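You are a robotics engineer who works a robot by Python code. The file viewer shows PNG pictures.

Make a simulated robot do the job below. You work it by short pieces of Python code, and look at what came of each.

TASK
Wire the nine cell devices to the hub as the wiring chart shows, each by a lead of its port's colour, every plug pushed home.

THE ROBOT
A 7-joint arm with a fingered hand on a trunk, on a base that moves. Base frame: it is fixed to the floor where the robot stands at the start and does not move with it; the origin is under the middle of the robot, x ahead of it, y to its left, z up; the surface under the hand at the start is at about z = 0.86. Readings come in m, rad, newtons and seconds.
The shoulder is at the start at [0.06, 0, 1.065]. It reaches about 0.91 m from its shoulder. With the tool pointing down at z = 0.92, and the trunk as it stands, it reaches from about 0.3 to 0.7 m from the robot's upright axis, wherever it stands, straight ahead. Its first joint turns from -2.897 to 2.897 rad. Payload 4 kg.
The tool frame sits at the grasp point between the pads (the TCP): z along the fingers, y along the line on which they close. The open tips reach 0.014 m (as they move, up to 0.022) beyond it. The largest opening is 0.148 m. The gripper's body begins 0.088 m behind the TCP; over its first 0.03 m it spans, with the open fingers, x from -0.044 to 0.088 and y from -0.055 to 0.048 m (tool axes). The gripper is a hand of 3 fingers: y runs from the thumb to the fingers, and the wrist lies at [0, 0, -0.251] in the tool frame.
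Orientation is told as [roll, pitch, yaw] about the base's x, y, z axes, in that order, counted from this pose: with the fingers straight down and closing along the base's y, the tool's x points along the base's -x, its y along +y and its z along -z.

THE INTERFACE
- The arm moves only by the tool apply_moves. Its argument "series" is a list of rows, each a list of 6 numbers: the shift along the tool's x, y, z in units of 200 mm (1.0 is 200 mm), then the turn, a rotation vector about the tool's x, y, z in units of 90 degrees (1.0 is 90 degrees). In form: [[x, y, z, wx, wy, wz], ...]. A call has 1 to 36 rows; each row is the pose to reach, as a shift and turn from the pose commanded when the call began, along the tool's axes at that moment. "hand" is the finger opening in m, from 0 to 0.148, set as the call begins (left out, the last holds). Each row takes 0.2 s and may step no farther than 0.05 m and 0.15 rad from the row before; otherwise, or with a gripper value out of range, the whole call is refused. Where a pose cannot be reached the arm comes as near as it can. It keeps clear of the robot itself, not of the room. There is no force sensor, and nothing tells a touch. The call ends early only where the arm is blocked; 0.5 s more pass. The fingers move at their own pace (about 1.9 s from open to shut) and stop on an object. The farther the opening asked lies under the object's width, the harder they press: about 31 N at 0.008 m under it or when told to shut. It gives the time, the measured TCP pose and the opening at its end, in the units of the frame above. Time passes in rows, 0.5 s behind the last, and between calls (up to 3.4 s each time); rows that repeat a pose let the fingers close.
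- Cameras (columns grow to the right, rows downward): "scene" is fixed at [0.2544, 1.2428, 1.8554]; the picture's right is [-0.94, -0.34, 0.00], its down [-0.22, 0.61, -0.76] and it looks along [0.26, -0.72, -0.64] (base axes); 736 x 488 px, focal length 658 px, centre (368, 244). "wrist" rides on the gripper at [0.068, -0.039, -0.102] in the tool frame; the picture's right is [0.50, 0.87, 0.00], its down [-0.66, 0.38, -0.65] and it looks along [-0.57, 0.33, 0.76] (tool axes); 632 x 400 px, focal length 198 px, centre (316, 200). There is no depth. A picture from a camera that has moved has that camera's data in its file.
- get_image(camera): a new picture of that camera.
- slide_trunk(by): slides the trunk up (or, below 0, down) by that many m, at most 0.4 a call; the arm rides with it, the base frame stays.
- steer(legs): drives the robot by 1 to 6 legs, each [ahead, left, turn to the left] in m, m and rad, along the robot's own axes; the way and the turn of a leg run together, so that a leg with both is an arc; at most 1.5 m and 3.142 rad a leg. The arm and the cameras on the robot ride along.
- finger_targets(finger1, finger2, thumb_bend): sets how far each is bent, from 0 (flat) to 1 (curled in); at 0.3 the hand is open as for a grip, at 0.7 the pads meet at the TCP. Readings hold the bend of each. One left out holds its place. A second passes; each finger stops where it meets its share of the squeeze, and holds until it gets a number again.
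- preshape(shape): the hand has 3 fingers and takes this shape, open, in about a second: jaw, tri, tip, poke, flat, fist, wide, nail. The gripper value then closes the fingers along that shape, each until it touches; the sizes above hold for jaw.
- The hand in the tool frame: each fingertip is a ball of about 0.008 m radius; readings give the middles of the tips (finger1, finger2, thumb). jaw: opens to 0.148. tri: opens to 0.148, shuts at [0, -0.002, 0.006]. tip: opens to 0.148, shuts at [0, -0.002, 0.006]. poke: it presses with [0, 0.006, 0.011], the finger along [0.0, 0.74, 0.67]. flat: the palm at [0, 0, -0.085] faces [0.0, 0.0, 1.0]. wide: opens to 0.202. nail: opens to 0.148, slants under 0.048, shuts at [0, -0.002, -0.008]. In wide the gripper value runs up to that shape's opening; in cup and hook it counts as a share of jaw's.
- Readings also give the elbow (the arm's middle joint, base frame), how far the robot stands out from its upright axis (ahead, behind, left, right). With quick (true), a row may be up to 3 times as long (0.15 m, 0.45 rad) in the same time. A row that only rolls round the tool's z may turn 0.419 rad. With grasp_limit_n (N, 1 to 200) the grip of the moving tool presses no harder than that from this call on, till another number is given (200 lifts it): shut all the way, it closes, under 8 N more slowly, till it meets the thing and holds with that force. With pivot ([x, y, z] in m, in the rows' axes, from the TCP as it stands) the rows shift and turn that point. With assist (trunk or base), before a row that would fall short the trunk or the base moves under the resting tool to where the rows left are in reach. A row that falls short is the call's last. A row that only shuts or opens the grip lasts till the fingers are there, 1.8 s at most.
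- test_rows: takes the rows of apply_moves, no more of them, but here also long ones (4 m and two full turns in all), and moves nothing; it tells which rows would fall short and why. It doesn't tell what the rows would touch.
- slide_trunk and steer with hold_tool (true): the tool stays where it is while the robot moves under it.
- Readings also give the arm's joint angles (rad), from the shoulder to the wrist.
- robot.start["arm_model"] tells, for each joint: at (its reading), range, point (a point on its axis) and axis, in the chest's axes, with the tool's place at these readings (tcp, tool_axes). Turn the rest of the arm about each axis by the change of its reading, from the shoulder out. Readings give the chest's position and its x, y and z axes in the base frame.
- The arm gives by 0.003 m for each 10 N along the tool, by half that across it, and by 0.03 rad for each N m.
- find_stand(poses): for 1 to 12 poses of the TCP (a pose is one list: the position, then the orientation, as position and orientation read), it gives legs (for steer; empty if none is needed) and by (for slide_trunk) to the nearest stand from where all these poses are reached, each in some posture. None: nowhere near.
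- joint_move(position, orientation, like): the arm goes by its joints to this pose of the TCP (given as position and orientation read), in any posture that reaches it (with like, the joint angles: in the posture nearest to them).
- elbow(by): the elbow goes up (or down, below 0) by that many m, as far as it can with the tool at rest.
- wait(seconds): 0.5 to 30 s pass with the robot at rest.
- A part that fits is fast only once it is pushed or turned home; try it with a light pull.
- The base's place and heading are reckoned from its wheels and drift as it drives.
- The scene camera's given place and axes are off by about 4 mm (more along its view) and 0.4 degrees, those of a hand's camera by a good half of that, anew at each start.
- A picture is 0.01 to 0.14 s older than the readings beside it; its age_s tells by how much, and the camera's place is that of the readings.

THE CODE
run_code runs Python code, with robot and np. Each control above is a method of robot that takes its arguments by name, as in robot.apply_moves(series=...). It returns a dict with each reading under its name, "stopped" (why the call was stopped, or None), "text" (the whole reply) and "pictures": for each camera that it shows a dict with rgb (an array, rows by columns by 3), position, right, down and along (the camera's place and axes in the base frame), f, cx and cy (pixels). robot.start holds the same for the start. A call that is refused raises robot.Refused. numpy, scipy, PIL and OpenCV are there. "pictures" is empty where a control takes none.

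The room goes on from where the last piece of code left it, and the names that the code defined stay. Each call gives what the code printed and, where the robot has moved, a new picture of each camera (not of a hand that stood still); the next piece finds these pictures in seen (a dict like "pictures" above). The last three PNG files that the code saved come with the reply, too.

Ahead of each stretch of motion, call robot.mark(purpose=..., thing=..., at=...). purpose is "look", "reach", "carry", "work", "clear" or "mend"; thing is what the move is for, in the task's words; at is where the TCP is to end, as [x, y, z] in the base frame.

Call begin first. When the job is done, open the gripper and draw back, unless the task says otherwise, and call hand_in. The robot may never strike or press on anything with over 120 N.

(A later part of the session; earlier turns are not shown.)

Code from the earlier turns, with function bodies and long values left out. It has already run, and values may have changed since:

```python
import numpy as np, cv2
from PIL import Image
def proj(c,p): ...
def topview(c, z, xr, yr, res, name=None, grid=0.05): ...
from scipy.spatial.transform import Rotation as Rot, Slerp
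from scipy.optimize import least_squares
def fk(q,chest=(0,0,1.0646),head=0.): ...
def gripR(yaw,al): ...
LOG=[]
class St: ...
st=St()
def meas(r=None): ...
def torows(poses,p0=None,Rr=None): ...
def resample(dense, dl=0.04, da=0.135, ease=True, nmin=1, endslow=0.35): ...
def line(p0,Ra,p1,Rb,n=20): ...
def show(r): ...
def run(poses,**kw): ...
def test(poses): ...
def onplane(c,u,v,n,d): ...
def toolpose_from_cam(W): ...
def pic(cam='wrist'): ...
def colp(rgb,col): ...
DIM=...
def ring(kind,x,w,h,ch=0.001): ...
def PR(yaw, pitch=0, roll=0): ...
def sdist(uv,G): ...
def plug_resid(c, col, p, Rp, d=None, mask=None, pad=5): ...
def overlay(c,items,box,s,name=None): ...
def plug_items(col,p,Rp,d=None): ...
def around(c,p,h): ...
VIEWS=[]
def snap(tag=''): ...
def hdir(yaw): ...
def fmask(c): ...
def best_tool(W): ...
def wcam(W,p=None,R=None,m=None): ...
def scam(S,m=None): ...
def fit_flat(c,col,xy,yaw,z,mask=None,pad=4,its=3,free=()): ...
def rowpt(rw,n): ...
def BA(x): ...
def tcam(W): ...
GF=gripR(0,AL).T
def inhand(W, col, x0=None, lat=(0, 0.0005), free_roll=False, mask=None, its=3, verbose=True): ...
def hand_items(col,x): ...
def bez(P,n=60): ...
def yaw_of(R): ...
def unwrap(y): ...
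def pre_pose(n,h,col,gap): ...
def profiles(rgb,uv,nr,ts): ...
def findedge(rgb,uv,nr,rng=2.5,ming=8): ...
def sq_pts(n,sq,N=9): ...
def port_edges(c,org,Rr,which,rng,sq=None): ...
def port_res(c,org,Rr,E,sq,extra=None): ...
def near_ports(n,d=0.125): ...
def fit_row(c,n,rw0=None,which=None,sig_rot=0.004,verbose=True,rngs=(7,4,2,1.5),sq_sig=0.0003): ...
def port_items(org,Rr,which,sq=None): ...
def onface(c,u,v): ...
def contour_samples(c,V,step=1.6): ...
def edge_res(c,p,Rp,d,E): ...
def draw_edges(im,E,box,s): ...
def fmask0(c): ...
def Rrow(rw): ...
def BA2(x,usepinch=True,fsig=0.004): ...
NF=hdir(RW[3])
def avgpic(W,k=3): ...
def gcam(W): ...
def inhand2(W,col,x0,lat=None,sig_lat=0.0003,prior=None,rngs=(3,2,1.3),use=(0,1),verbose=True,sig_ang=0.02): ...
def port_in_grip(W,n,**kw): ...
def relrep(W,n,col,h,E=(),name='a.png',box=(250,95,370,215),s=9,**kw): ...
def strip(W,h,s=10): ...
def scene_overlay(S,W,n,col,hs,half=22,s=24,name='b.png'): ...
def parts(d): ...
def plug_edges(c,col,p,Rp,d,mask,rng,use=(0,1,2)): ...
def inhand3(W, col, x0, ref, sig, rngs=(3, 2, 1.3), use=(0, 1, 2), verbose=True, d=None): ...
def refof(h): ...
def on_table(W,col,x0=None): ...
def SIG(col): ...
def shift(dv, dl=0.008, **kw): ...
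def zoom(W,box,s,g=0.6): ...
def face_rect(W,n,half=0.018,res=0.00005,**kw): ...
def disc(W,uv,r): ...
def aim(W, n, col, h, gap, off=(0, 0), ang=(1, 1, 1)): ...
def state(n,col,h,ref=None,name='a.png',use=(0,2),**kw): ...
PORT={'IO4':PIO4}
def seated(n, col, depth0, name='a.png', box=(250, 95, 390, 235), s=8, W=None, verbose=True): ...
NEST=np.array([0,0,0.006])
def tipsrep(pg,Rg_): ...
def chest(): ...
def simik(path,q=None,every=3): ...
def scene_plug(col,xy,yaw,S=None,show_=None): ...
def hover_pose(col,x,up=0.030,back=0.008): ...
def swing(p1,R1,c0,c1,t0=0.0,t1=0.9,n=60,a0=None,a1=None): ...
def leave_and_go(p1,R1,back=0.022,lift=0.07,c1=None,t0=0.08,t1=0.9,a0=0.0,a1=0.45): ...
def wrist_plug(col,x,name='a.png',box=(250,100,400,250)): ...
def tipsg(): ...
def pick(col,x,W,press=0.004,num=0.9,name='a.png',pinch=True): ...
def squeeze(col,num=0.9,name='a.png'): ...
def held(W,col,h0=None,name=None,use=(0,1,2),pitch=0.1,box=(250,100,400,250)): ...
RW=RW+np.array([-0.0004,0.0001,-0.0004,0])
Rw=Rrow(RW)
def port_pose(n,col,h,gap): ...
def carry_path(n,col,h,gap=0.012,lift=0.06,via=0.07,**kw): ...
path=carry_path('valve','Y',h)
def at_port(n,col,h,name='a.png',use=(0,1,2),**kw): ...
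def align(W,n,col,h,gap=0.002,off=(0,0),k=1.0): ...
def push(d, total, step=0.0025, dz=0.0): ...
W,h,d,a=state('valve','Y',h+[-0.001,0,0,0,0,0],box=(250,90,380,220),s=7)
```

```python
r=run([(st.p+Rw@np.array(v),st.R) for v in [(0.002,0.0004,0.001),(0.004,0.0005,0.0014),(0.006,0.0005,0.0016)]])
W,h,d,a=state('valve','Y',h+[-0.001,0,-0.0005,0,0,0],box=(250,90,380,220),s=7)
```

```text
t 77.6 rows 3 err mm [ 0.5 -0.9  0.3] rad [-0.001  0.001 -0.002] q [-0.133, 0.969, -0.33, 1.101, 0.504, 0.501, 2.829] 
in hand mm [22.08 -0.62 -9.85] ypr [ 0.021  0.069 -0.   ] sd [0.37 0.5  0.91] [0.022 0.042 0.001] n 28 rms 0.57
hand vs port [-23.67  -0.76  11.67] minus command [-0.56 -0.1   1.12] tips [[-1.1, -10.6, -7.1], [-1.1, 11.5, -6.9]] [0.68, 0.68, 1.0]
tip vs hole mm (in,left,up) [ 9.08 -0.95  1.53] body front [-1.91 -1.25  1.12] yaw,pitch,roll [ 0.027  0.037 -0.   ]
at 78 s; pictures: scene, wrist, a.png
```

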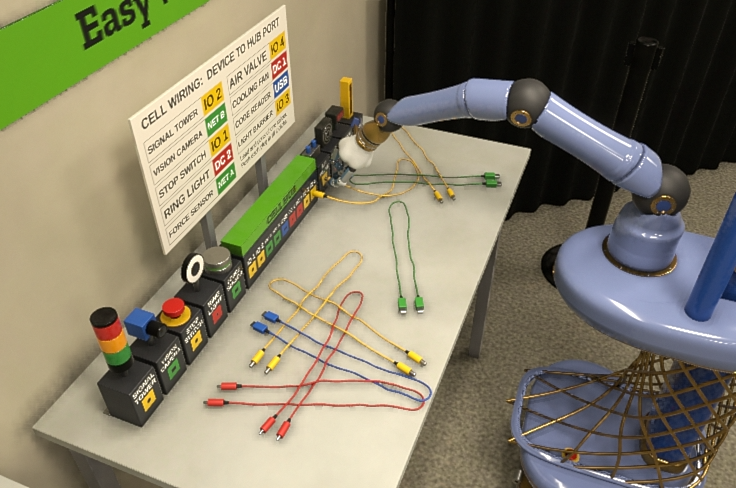

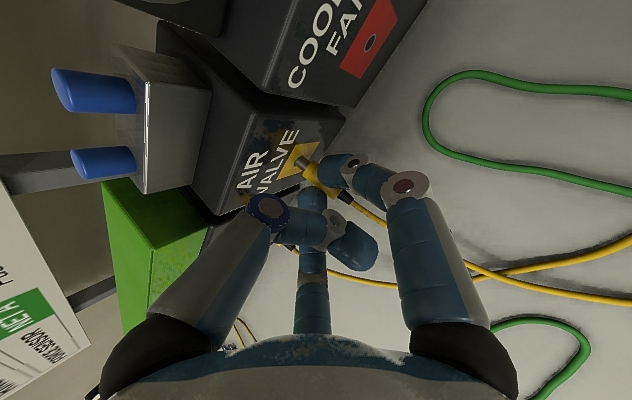

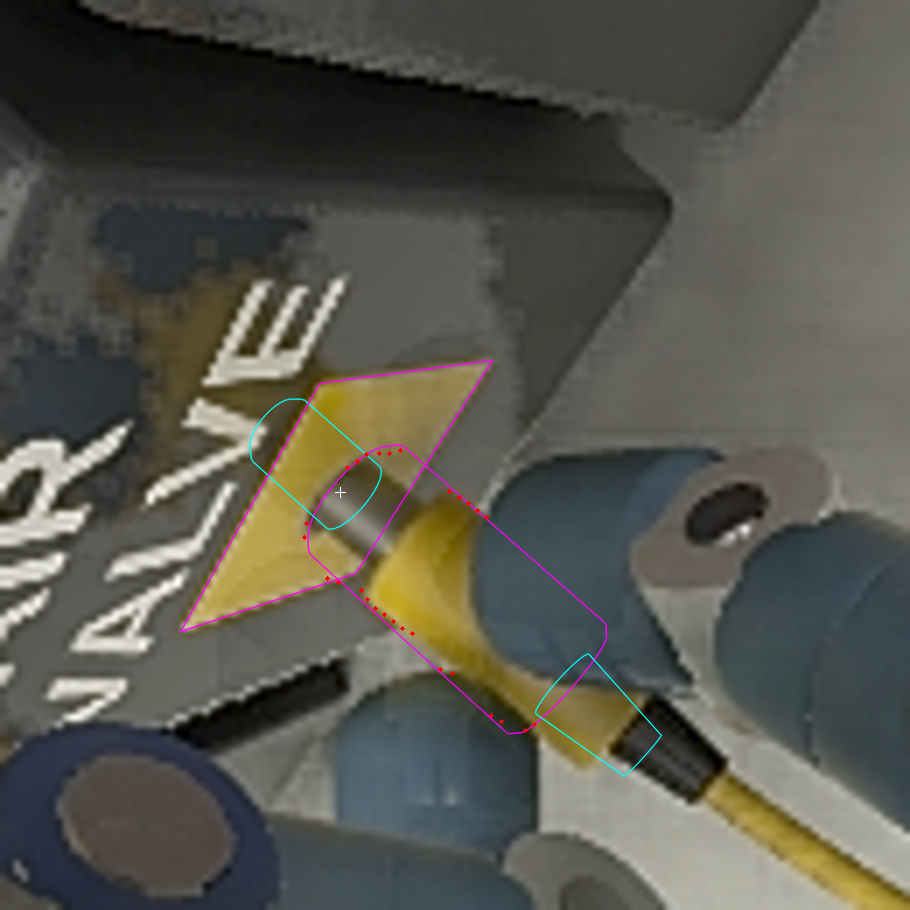

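```python
xs,W,(pg,Rg_)=seated('valve','Y',[-0.010,-0.008],box=(270,110,380,220),s=9); tipsrep(pg,Rg_)
for r_ in LOG[-3:]: print(r_['t'],r_['fingertips'][:2],r_['bend'])
```

```text
valve body front to plate mm -8.72 yaw,pitch [0.03  0.157] off [-0.08 -0.05] n 58 score 45.2 | hand vs port [-23.67  -0.76  11.67] minus command [-0.6 -0.1  1.1]
tips vs port [[-24.9, -11.4, 4.7], [-25.0, 10.7, 4.8], [-69.3, -0.7, 26.1]] [0.68, 0.68, 1.0] 0.0352
75.4 [[0.012, 0.0041, 0.0045], [-0.0121, 0.0038, 0.0051]] [0.68, 0.68, 1.0]
76.5 [[0.012, 0.005, 0.0047], [-0.0121, 0.0046, 0.0051]] [0.68, 0.68, 1.0]
77.6 [[0.0106, 0.0052, 0.0049], [-0.0115, 0.0051, 0.0048]] [0.68, 0.68, 1.0]
at 78 s; pictures: a.png
```

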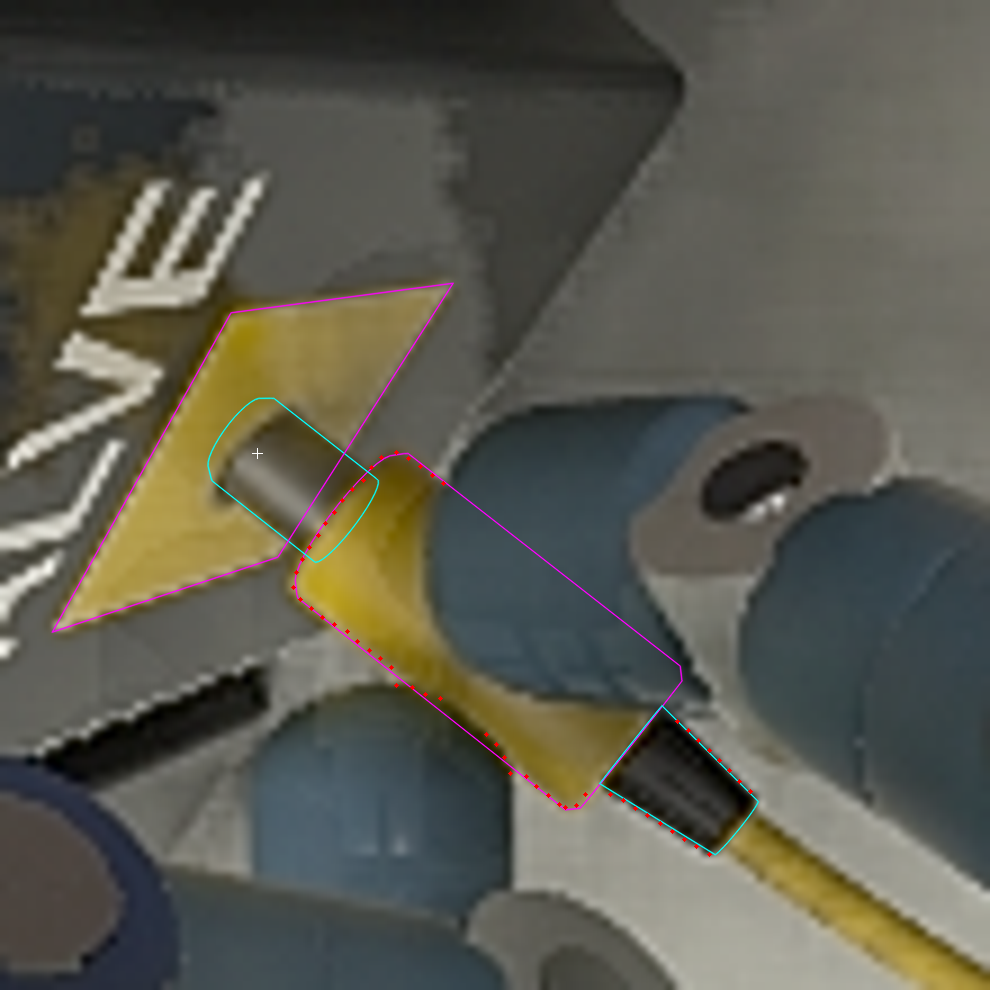

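```python
r=robot.finger_targets(finger1=0.635,finger2=0.635); st.last=r
xs,W,(pg,Rg_)=seated('valve','Y',[-0.010,-0.008],box=(260,100,390,230),s=7); tipsrep(pg,Rg_);
```

```text
valve body front to plate mm -8.8 yaw,pitch [0.018 0.175] off [-0.   -0.04] n 84 score 66.5 | hand vs port [-23.5   -0.64  11.35] minus command [-0.4  0.   0.8]
tips vs port [[-28.2, -19.8, -0.3], [-29.2, 17.9, 0.0], [-68.6, -0.2, 25.7]] [0.63, 0.63, 0.99] 0.0364
at 79 s; pictures: scene, wrist, a.png
```

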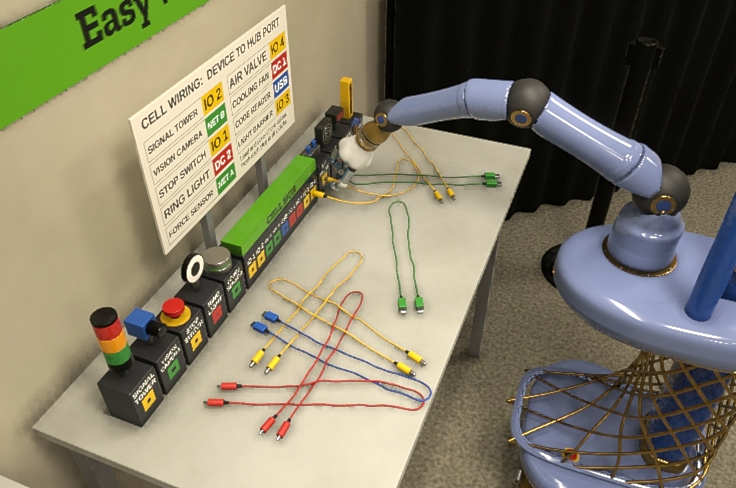

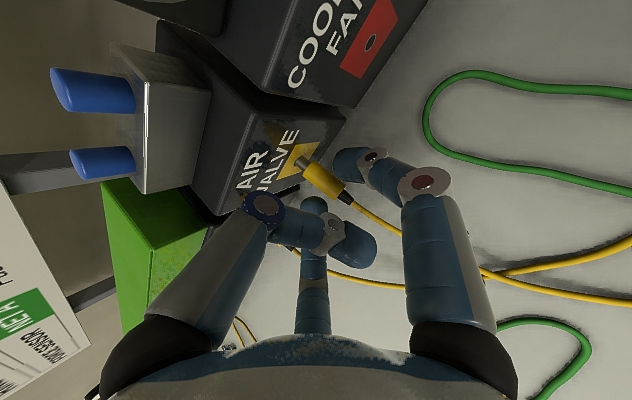

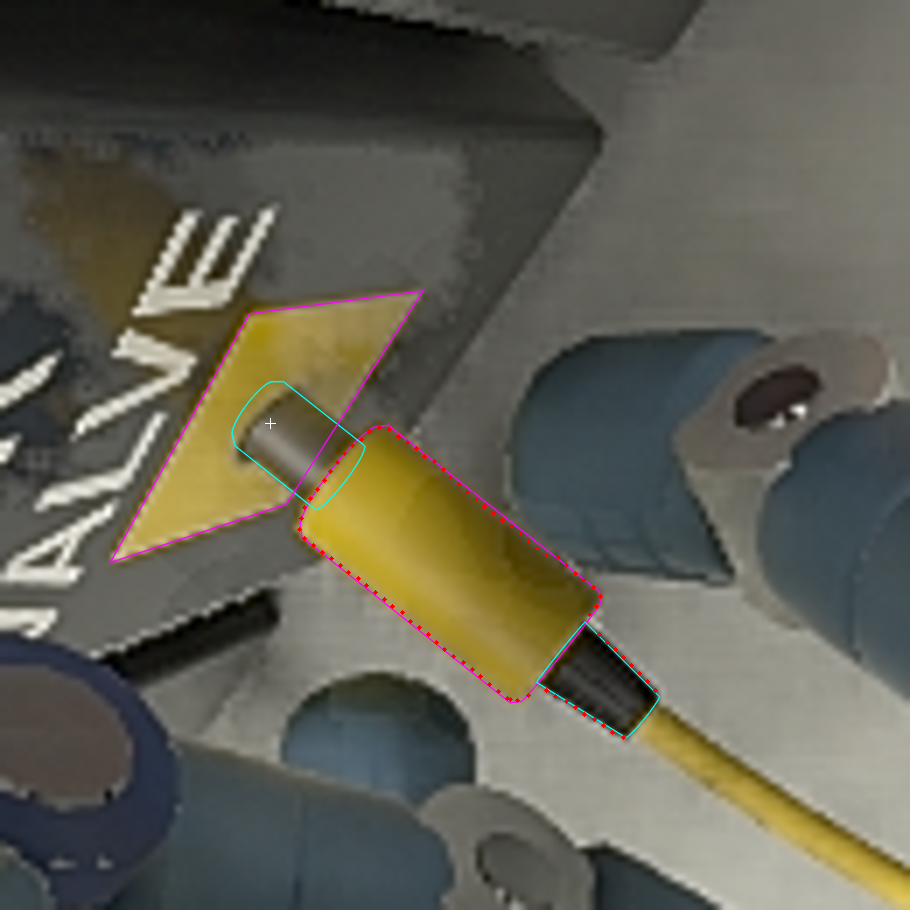

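```python
A3=np.radians(72)
def to_tripod(n,col,xs,pg,Rg_,behind=0.020,hand=0.028,dry=False):
    G=st.R@GF; port=st.p+G@pg; Rr=Rrow(RW)       # the port, in the frame of my commands
    nest=port+Rr@(PR(xs[1],xs[2])@np.array([xs[0]-behind,0,0]))
    R3=gripR(RW[3],A3); p3=nest-R3@NEST
    pa=port+Rr@np.array([-0.040,0,0.015]); pb_=port+Rr@np.array([-0.046,0,0.013])
    sl=Slerp([0,1],Rot.from_matrix([st.R,R3]))
    path=[(0.5*(st.p+pa),st.R),(pa,sl(0.08).as_matrix())]
    for t in(0.24,0.42,0.6,0.78,0.92): path.append((pa+(pb_-pa)*t,sl(t).as_matrix()))
    path+=[(0.55*pb_+0.45*p3-0.002*NF,R3),(0.1*pb_+0.9*p3-0.001*NF,R3),(p3,R3)]
    r=test(path+[(p3+0.015*NF,R3)])
    if dry or 'every row is in reach' not in r['text']: simik(path,every=2); return
    return run(path,hand=hand)
robot.mark(purpose='work',thing='yellow lead, second plug, push home in the air valve',at=list(PORT['valve']-0.025*NF))
r=to_tripod('valve','Y',xs,pg,Rg_)
xs,W,(pg,Rg_)=seated('valve','Y',[xs[0]],box=(250,100,390,240),s=7); tipsrep(pg,Rg_);
```

```text
every row is in reach
fingertips at the last pose, as now bent (base frame): [[0.812, -0.044, 0.885], [0.813, -0.006, 0.885], [0.765, -0.023, 0.883]]
t 81.1 rows 10 err mm [-0.  -0.6 -0.7] rad [ 0.003  0.004 -0.003] q [0.407, 1.038, 0.527, 1.63, 0.099, -0.712, 2.618] 
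valve body front to plate mm -9.24 yaw,pitch [-0.002 -0.   ] off [-0.01 -0.01] n 20 score 12.3 | hand vs port [-33.24  -0.87  -4.39] minus command [ 0.5 -0.4 -0.4]
tips vs port [[-30.5, -20.0, -16.7], [-31.1, 17.7, -16.8], [-20.8, -0.6, 14.8]] [0.62, 0.62, 0.63] 0.0275
at 81 s; pictures: scene, wrist, a.png
```

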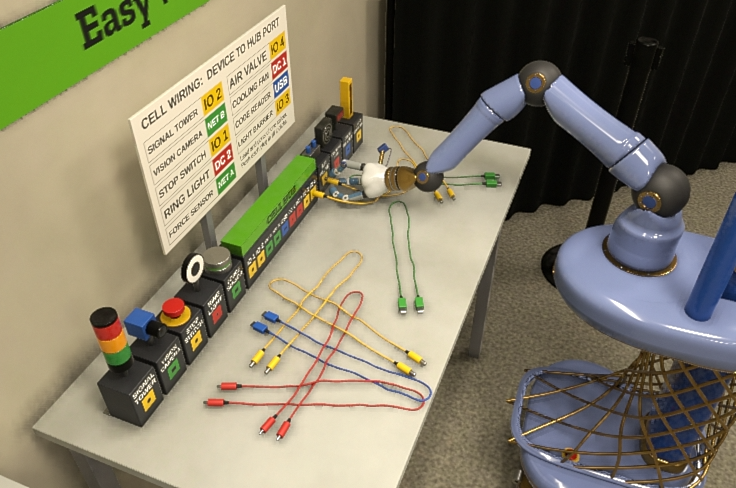

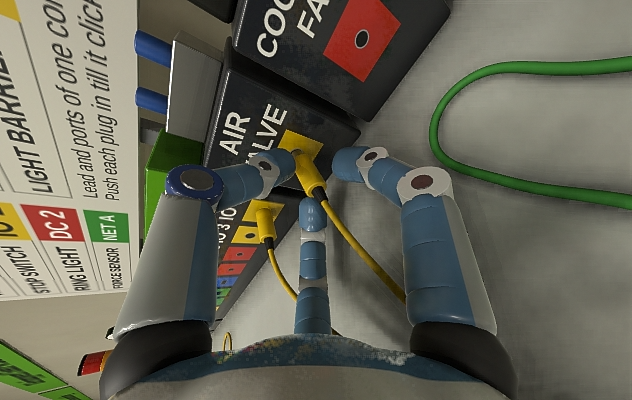

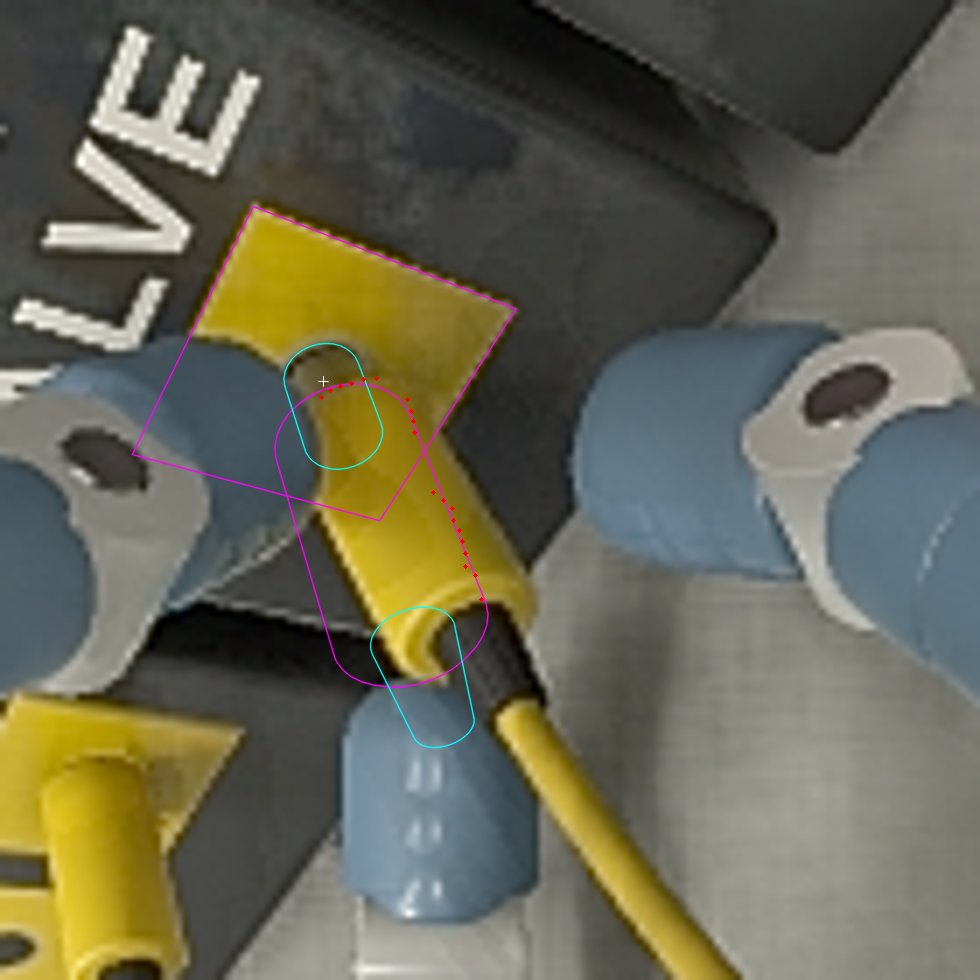

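```python
def seated(n,col,depth0,pit0=(0.02,),name='a.png',box=(250,100,390,240),s=6,W=None,verbose=True):
    if W is None:
        W=pic('wrist'); W['read']=st.last; W['cmd']=(st.p.copy(),st.R.copy()); avgpic(W,2); VIEWS.append(W)
    pg,Rg_,x,og=port_in_grip(W,n,verbose=False); c=gcam(W); m=fmask0(c); d=DIM[col]; best=None
    un=lambda x:(pg+Rg_@(PR(x[1],x[2])@np.array([x[0],0,0])+[0,x[3],x[4]]),Rg_@PR(x[1],x[2]),d)
    for d0 in np.atleast_1d(depth0):
      for p0 in np.atleast_1d(pit0):
        x=np.array([d0,0,p0,0,0])
        for rng in(3,2,1.3):
            E=plug_edges(c,col,*un(x),m,rng,(0,2)); w=np.ones(len(E))
            if len(E)<8: break
            for it in range(2):
                x=least_squares(lambda x:np.r_[w*edge_res(c,*un(x),E)/0.9,x[1]/0.03,(x[2]-0.03)/0.15,x[3:]/0.0002],x,x_scale=[1e-3,.03,.03,1e-3,1e-3]).x; w=1/np.sqrt(1+(edge_res(c,*un(x),E)/0.4)**2)
        if len(E)>=8:
            sc=np.exp(-(edge_res(c,*un(x),E)/0.6)**2).sum()
            if best is None or sc>best[0]: best=(sc,x,E)
    if best is None: best=(0,np.array([np.atleast_1d(depth0)[0],0,0,0,0]),[])
    sc,x,E=best
    if verbose: print(n,'body front to plate mm',round(x[0]*1e3,2),'yaw,pitch',x[1:3].round(3),'n',len(E),'score',round(sc,1),'| hand vs port',(-Rg_.T@pg*1e3).round(2),'minus command',((-Rg_.T@pg-Rrow(RW).T@(W['cmd'][0]-PORT[n]))*1e3).round(1))
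    if name:
        c['rgb']=(255*(c['rgb']/255.)**0.7).astype(np.uint8)
        Image.fromarray(draw_edges(overlay(c,plug_items(col,*un(x)[:2])+port_items(og,Rg_,[n]),box,s),E,box,s)).save(name)
    return x,W,(pg,Rg_)
xs,W,(pg,Rg_)=seated('valve','Y',[-0.009],[0.1,0.2],name=None)
r=run([(st.p+Rw@np.array([0,0.0006,0.001]),st.R)]*2,hand=0.0)
xs,W,(pg,Rg_)=seated('valve','Y',[-0.009],[0.02,0.1,0.2]); tipsrep(pg,Rg_);
```

```text
valve body front to plate mm -8.3 yaw,pitch [0.02 0.17] n 63 score 47.5 | hand vs port [-33.25  -0.87  -4.38] minus command [ 0.4 -0.4 -0.4]
t 81.9 rows 2 err mm [-0.3  0.3  0.7] rad [ 0.003  0.004 -0.003] q [0.405, 1.035, 0.527, 1.632, 0.103, -0.712, 2.616] 
valve body front to plate mm -8.44 yaw,pitch [-0.003  0.189] n 52 score 37.1 | hand vs port [-33.51   0.34  -2.81] minus command [0.2 0.2 0.2]
tips vs port [[-28.6, -12.8, -11.9], [-29.2, 12.9, -11.6], [-22.6, 1.0, 8.6]] [0.66, 0.66, 0.67] 0.0088
at 82 s; pictures: scene, wrist, a.png
```

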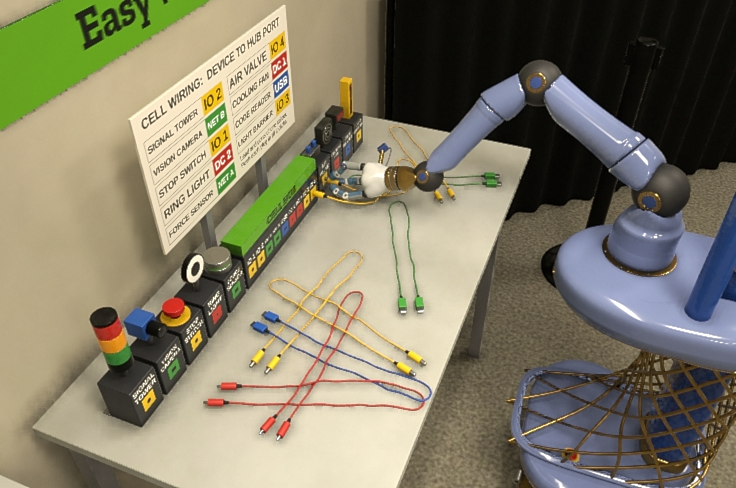

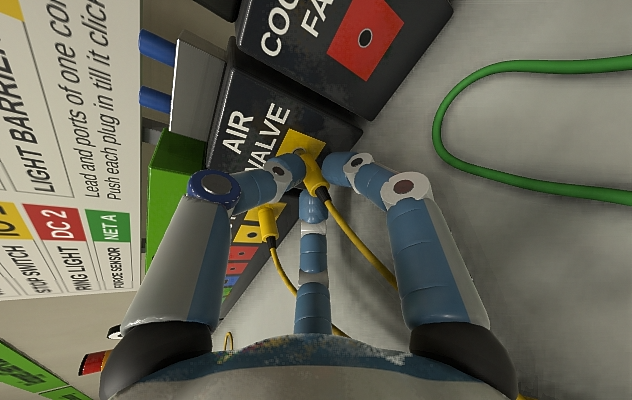

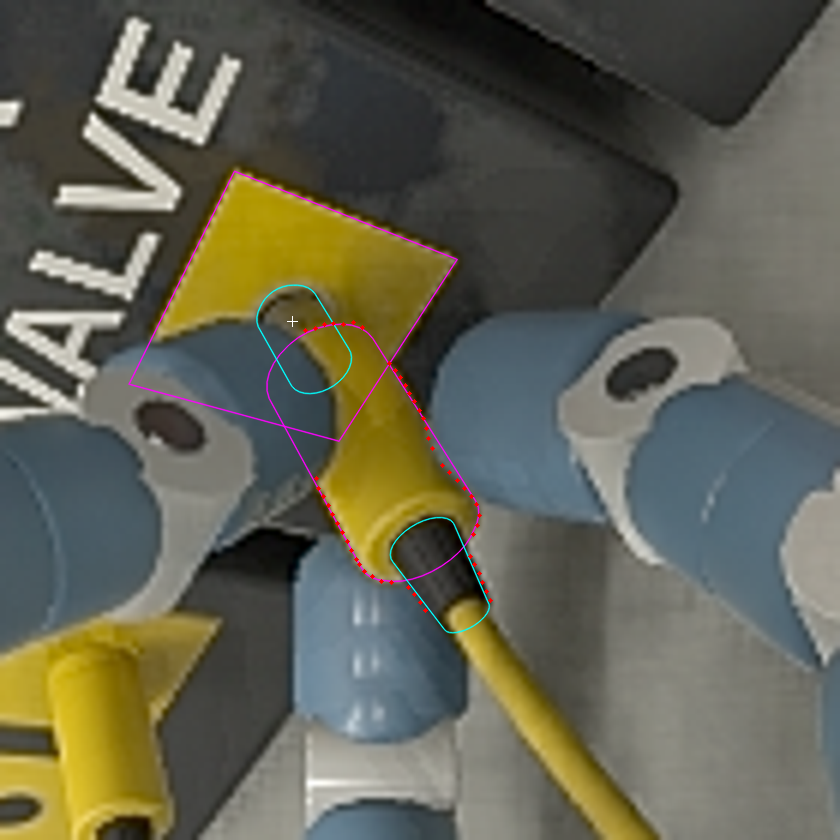

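```python
def level_push(xs,pg,over=0.004,step=0.003,frac=0.9):
    G=st.R@GF; port=st.p+G@pg; Rr=Rrow(RW)
    rv=Rot.from_matrix(Rr@PR(xs[1],xs[2]).T@Rr.T).as_rotvec()*frac
    total=-xs[0]+over; n=int(np.ceil(total/step)); path=[]
    k=int(np.ceil(np.linalg.norm(rv)/0.09))
    for i in range(k):
        dR=Rot.from_rotvec(rv*(i+1)/k).as_matrix(); path.append((port+dR@(st.p-port)+NF*0.0008*(i+1)/k,dR@st.R))
    p,R=path[-1]
    path+=[(p+NF*(total-0.0008)*(i+1)/n,R) for i in range(n)]
    return run(path)
r=level_push(xs,pg)
xs,W,(pg,Rg_)=seated('valve','Y',[-0.006,-0.003,0],[0.02]); tipsrep(pg,Rg_);
```

```text
t 83.7 rows 7 err mm [-5.9  0.4  0.5] rad [ 0.001 -0.002 -0.001] q [0.332, 0.953, 0.445, 1.545, 0.34, -0.436, 2.501] 
valve body front to plate mm -3.73 yaw,pitch [-0.009 -0.034] n 42 score 26.8 | hand vs port [-26.45   0.55   4.57] minus command [-5.2  0.5  1.8]
tips vs port [[-24.7, -10.2, -4.9], [-24.2, 10.5, -3.0], [-17.7, 0.7, 13.1]] [0.68, 0.69, 0.67] 0.0112
at 84 s; pictures: scene, wrist, a.png
```

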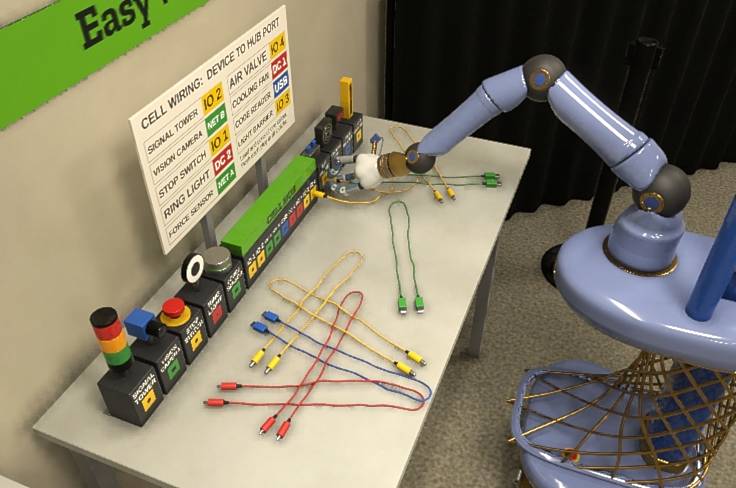

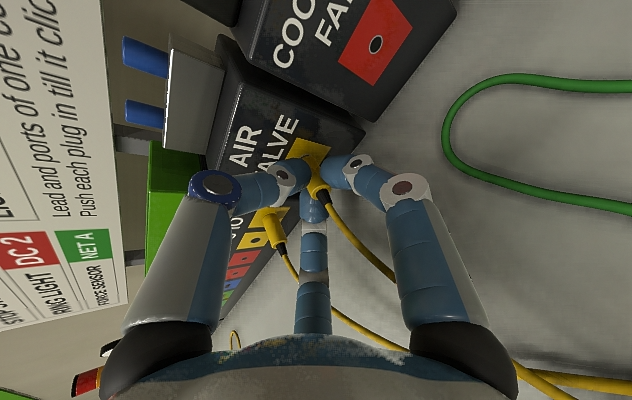

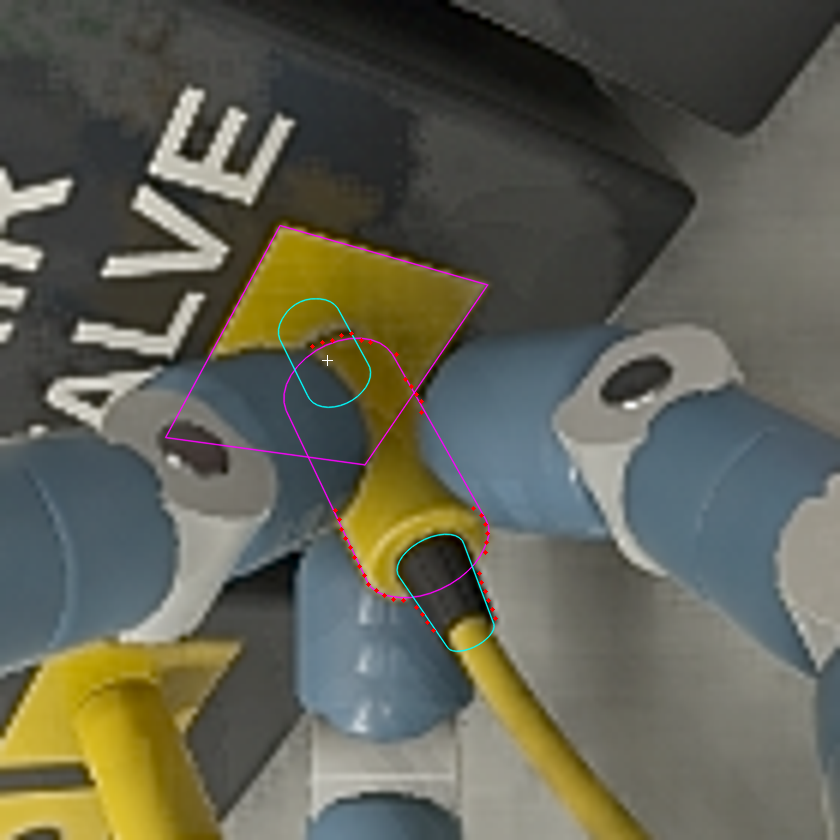

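```python
r=run([(st.p+Rw@np.array(v),st.R) for v in [(0.001,-0.0003,-0.0012),(0.003,-0.0003,-0.0015)]])
xs,W,(pg,Rg_)=seated('valve','Y',[-0.003,0],[0.0]); tipsrep(pg,Rg_);
```

```text
t 84.6 rows 2 err mm [-4.6  1.5  2.7] rad [ 0.001 -0.007 -0.004] q [0.328, 0.962, 0.443, 1.529, 0.342, -0.431, 2.498] 
valve body front to plate mm -0.08 yaw,pitch [-0.012 -0.022] n 45 score 29.9 | hand vs port [-22.87   0.72   3.91] minus command [-4.6  0.9  2.7]
tips vs port [[-21.1, -10.1, -5.6], [-20.6, 10.6, -3.7], [-14.2, 0.9, 12.5]] [0.68, 0.69, 0.67] 0.0112
at 85 s; pictures: scene, wrist, a.png
```

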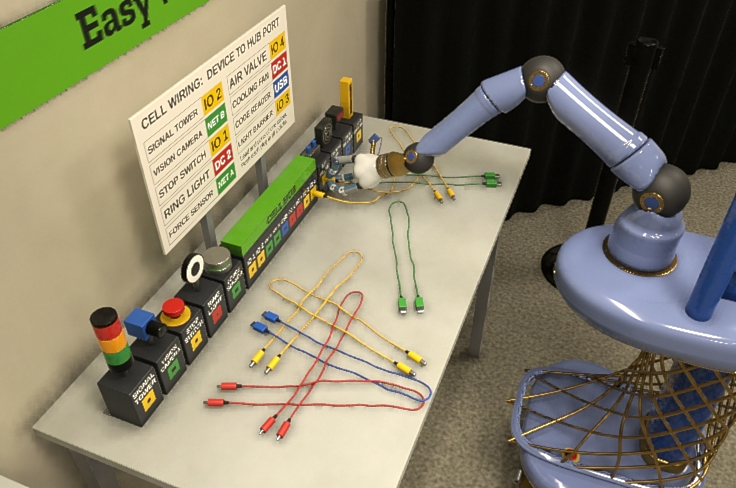

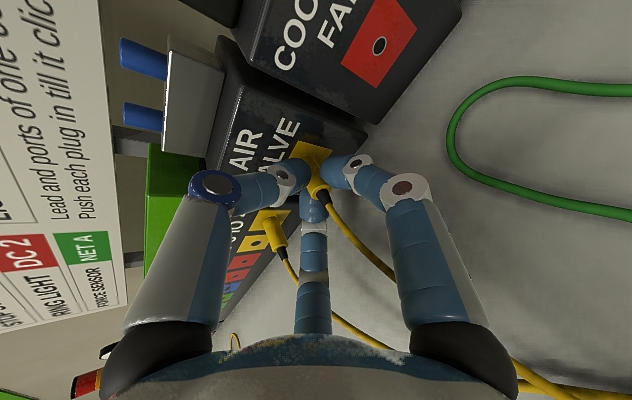

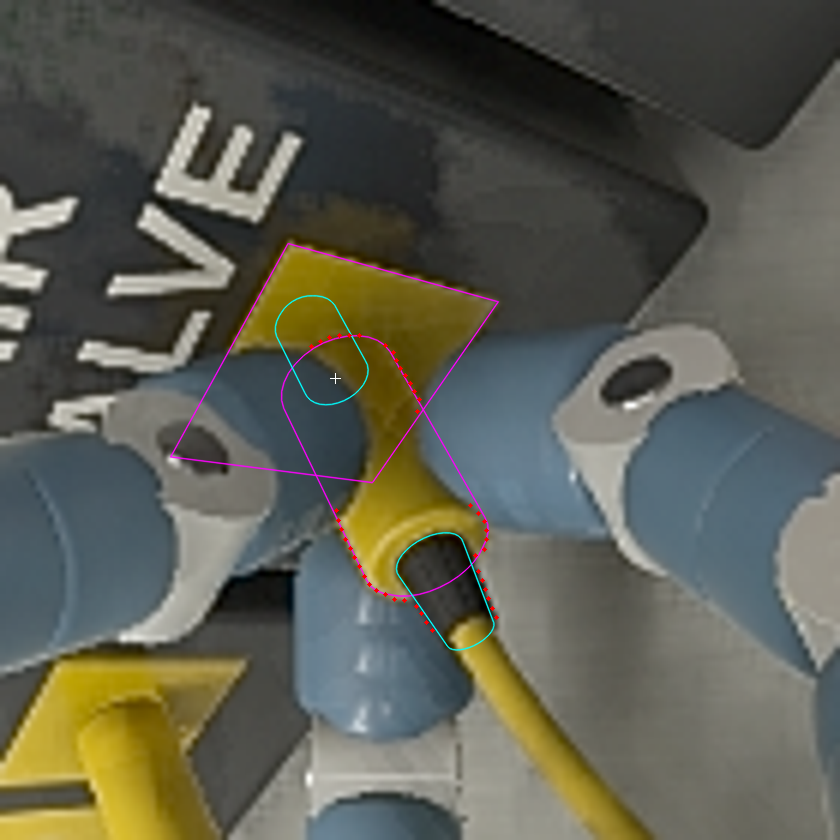

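```python
def light_pull(n,col,pg,Rg_,pull=0.003):
    lagv=-Rg_.T@pg-Rrow(RW).T@(st.p-PORT[n])
    v=np.array([lagv[0]-pull,0.6*lagv[1],0.6*lagv[2]])
    r=run([(st.p+Rrow(RW)@(v*t),st.R) for t in(0.55,1)])
    xs,W,(pg,Rg_)=seated(n,col,[-0.003,0],[0.02]); tipsrep(pg,Rg_); return xs,pg,Rg_
xs,pg,Rg_=light_pull('valve','Y',pg,Rg_)
xa=scene_plug('Y',(0.535,-0.081),2.26); xb=scene_plug('Y',(0.509,-0.106),2.16)
topview(scam(seen['scene']),0.865,(0.35,0.87),(-0.45,0.35),0.001,'b.png');
```

```text
t 85.2 rows 2 err mm [ 1.2 -0.   2. ] rad [ 0.    -0.008 -0.004] q [0.333, 0.955, 0.45, 1.545, 0.337, -0.447, 2.501] 
valve body front to plate mm 0.09 yaw,pitch [-0.011 -0.027] n 43 score 31.6 | hand vs port [-23.93   0.62   3.84] minus command [1.9 0.3 1. ]
tips vs port [[-21.3, -10.4, -4.0], [-21.6, 10.5, -3.7], [-15.3, 0.8, 12.4]] [0.68, 0.69, 0.67] 0.0116
scene plug [ 0.536  -0.0833  2.3198] 0.165
scene plug [ 0.5104 -0.1054  2.2136] 0.137
at 85 s; pictures: scene, wrist, a.png, b.png
```

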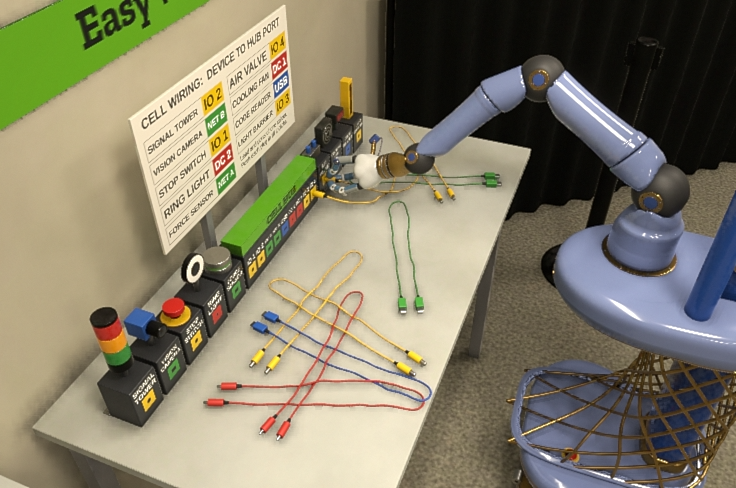

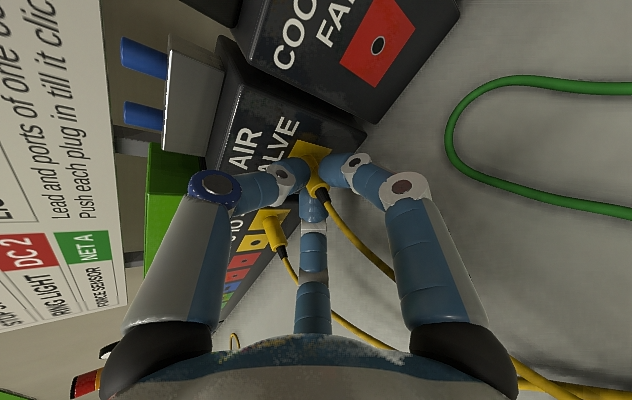

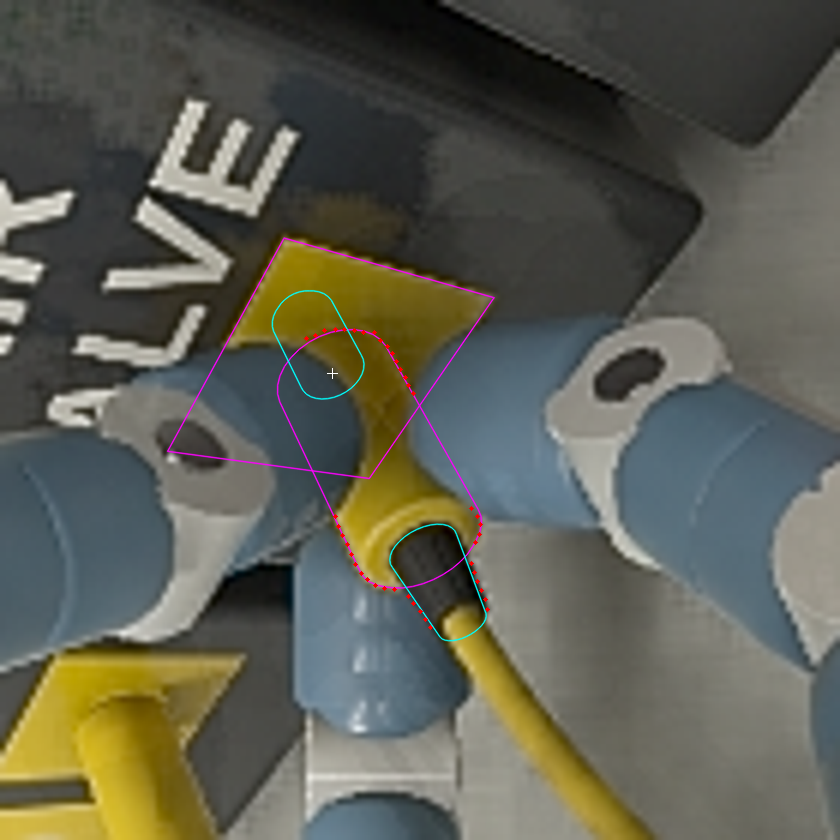

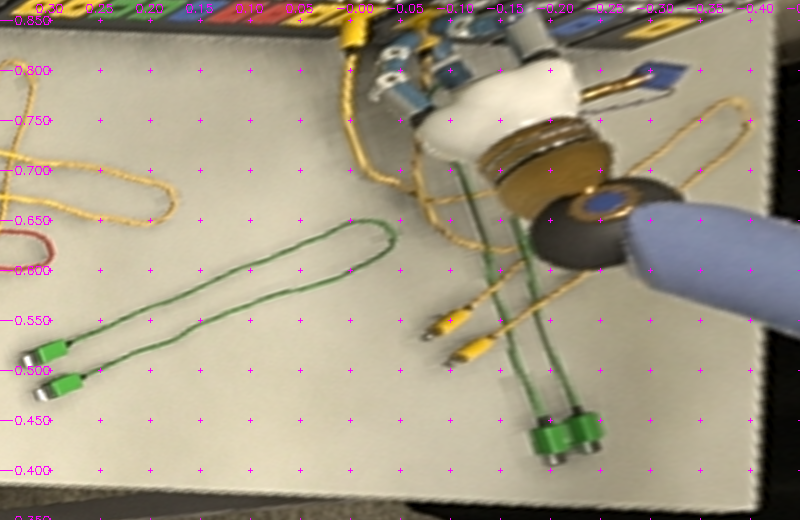

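```python
S=pic('scene'); W=pic('wrist')
Image.fromarray(S['rgb']).resize((1472,976),Image.BICUBIC).save('a.png')
topview(scam(S),0.865,(0.33,0.92),(-0.5,0.8),0.001,'b.png')
Image.fromarray(W['rgb']).resize((1264,800),Image.BICUBIC).save('c.png')
print(xa,xb)
print(st.last['text'])
```

```text
[ 0.53598494 -0.08327449  2.31983534] [ 0.51038272 -0.10538739  2.21363867]
t: 85.2
position: [0.8041, -0.0242, 0.9062]
orientation: [-1.094, -0.001, 1.533]
width: 0.0116
shape: jaw
bend: [0.68, 0.69, 0.67]
fingertips: [[0.011, 0.0058, 0.006], [-0.0099, 0.0057, 0.0055], [-0.0002, -0.0116, 0.0038]]
joint angles: [0.333, 0.955, 0.45, 1.545, 0.337, -0.447, 2.501]
elbow: [0.3447, -0.0837, 1.2317]
joints allow a turn about the tool's z of: [2.269, -6.283]
trunk travel left (down, up): [-0.5, 0.09]
robot x, y, heading: [0.0033, 0.0004, -0.002]
stands out: [0.825, 0.285, 0.33, 0.261]
chest position: [0.0012, -0.0005, 1.0637]
chest axes: [[1.0, -0.0001, -0.0008], [0.0001, 1.0, 0.0001], [0.0008, -0.0001, 1.0]]
at 85 s; pictures: a.png, b.png, c.png
```

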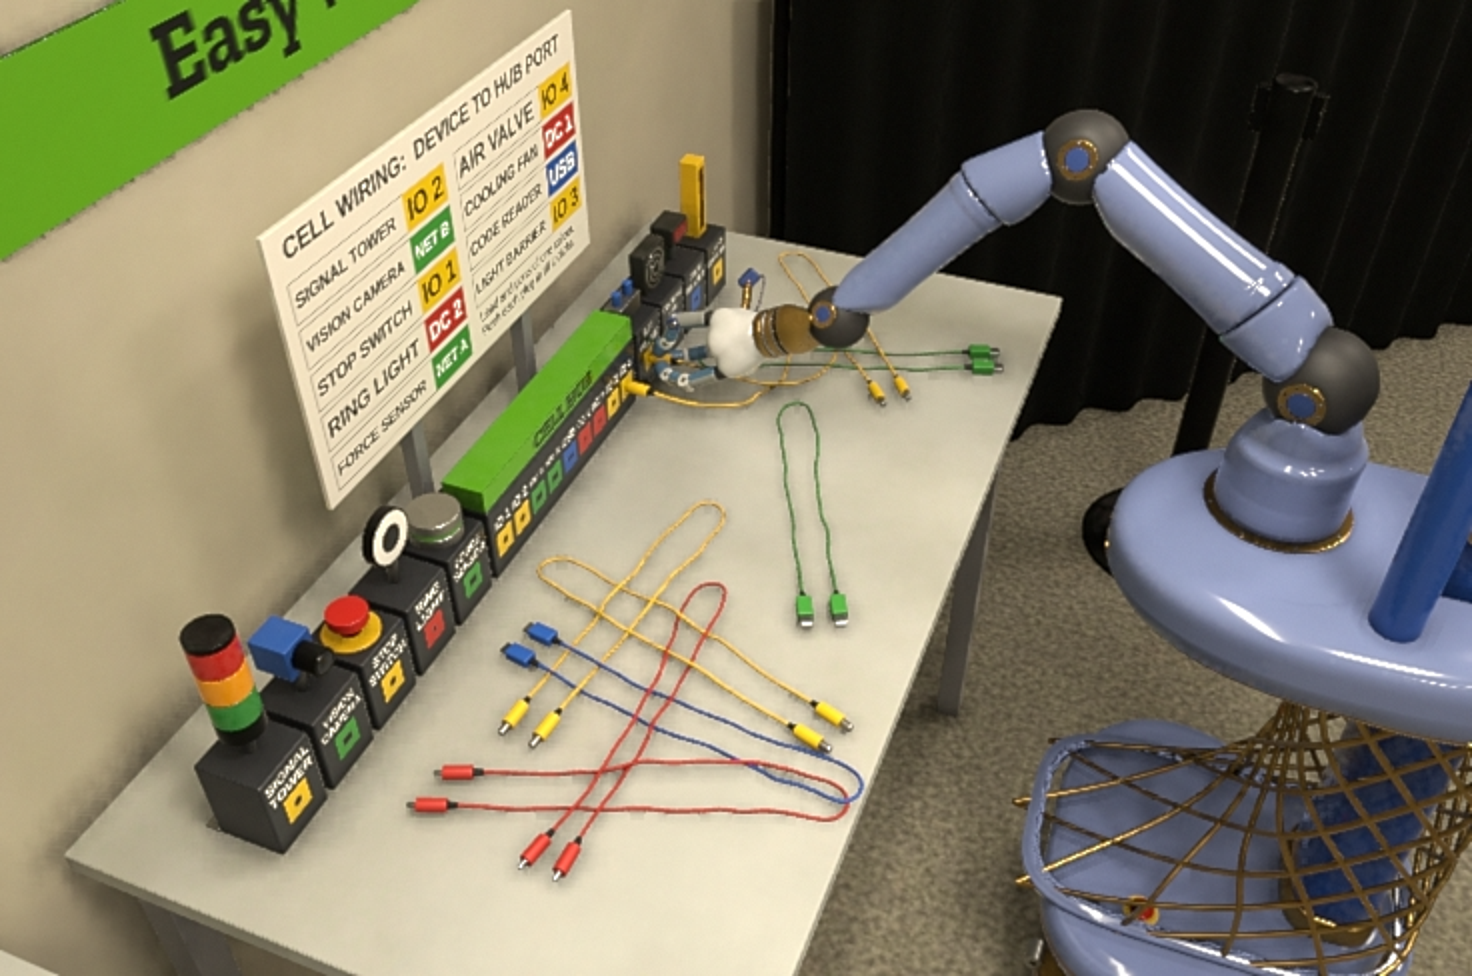

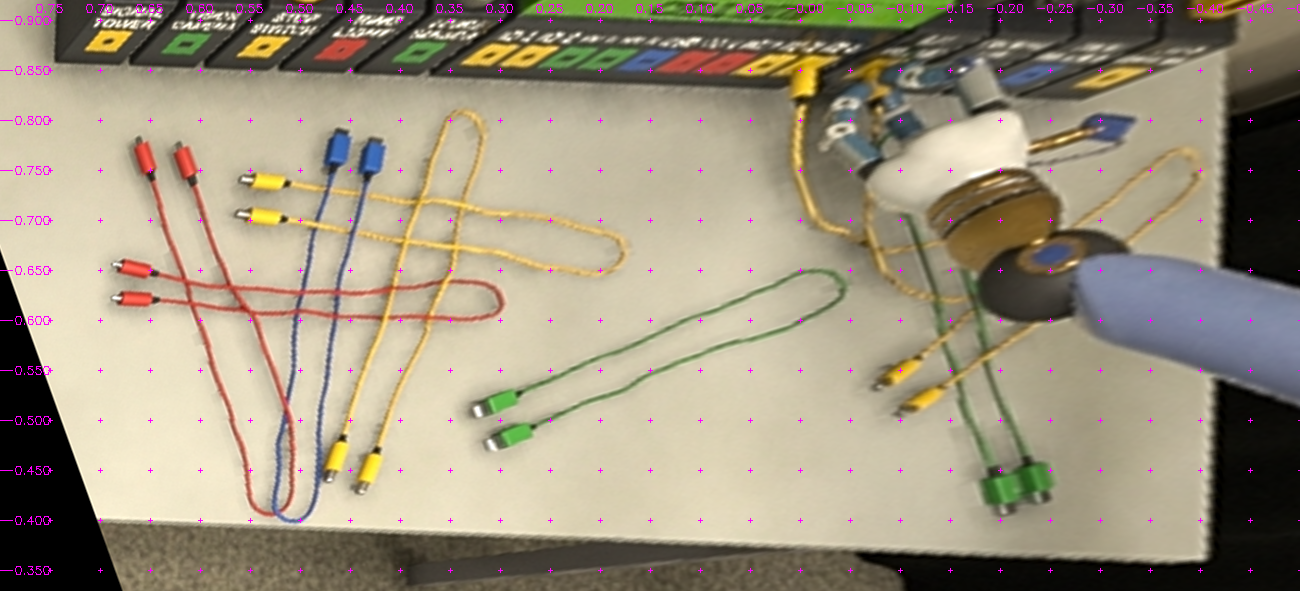

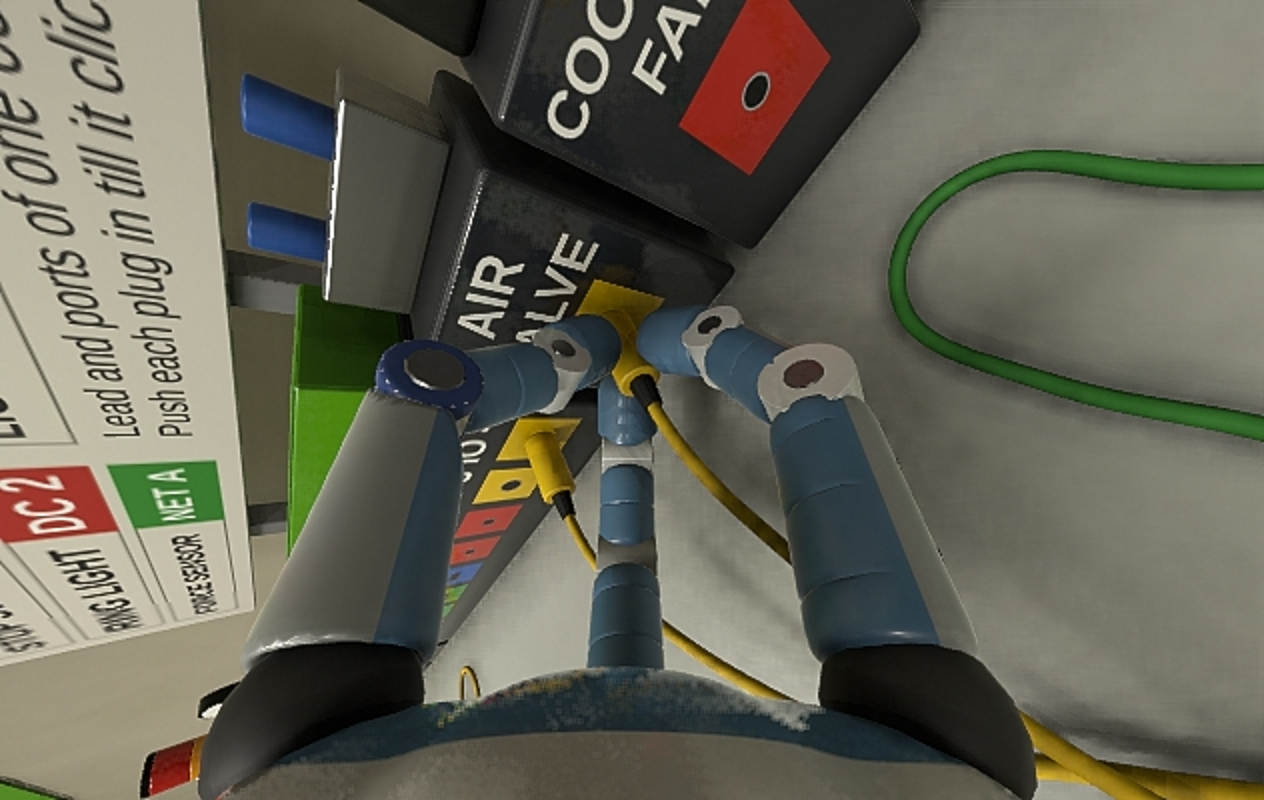

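```python
print(len(VIEWS)); 
S=pic('scene'); acc=np.mean([pic('scene')['rgb'] for _ in range(6)],0).round().astype(np.uint8)
Image.fromarray(acc[115:215,360:520]).resize((1440,900),Image.BICUBIC).save('a.png')
# wrist views that saw the crossing
pt=np.array([0.575,-0.165,0.865]); good=[]
for i,V in enumerate(VIEWS):
    try:
        c=wcam(V); d=(pt-c['position'])@c['along']; uv=proj(c,pt[None])[0]
        if d>0.02 and 10<uv[0]<622 and 10<uv[1]<330: good.append((i,round(d,3),uv.round().tolist(),np.linalg.norm(pt-c['position']).round(3)))
    except Exception as e: pass
print(good)
```

```text
51
[]
at 85 s; pictures: a.png
```

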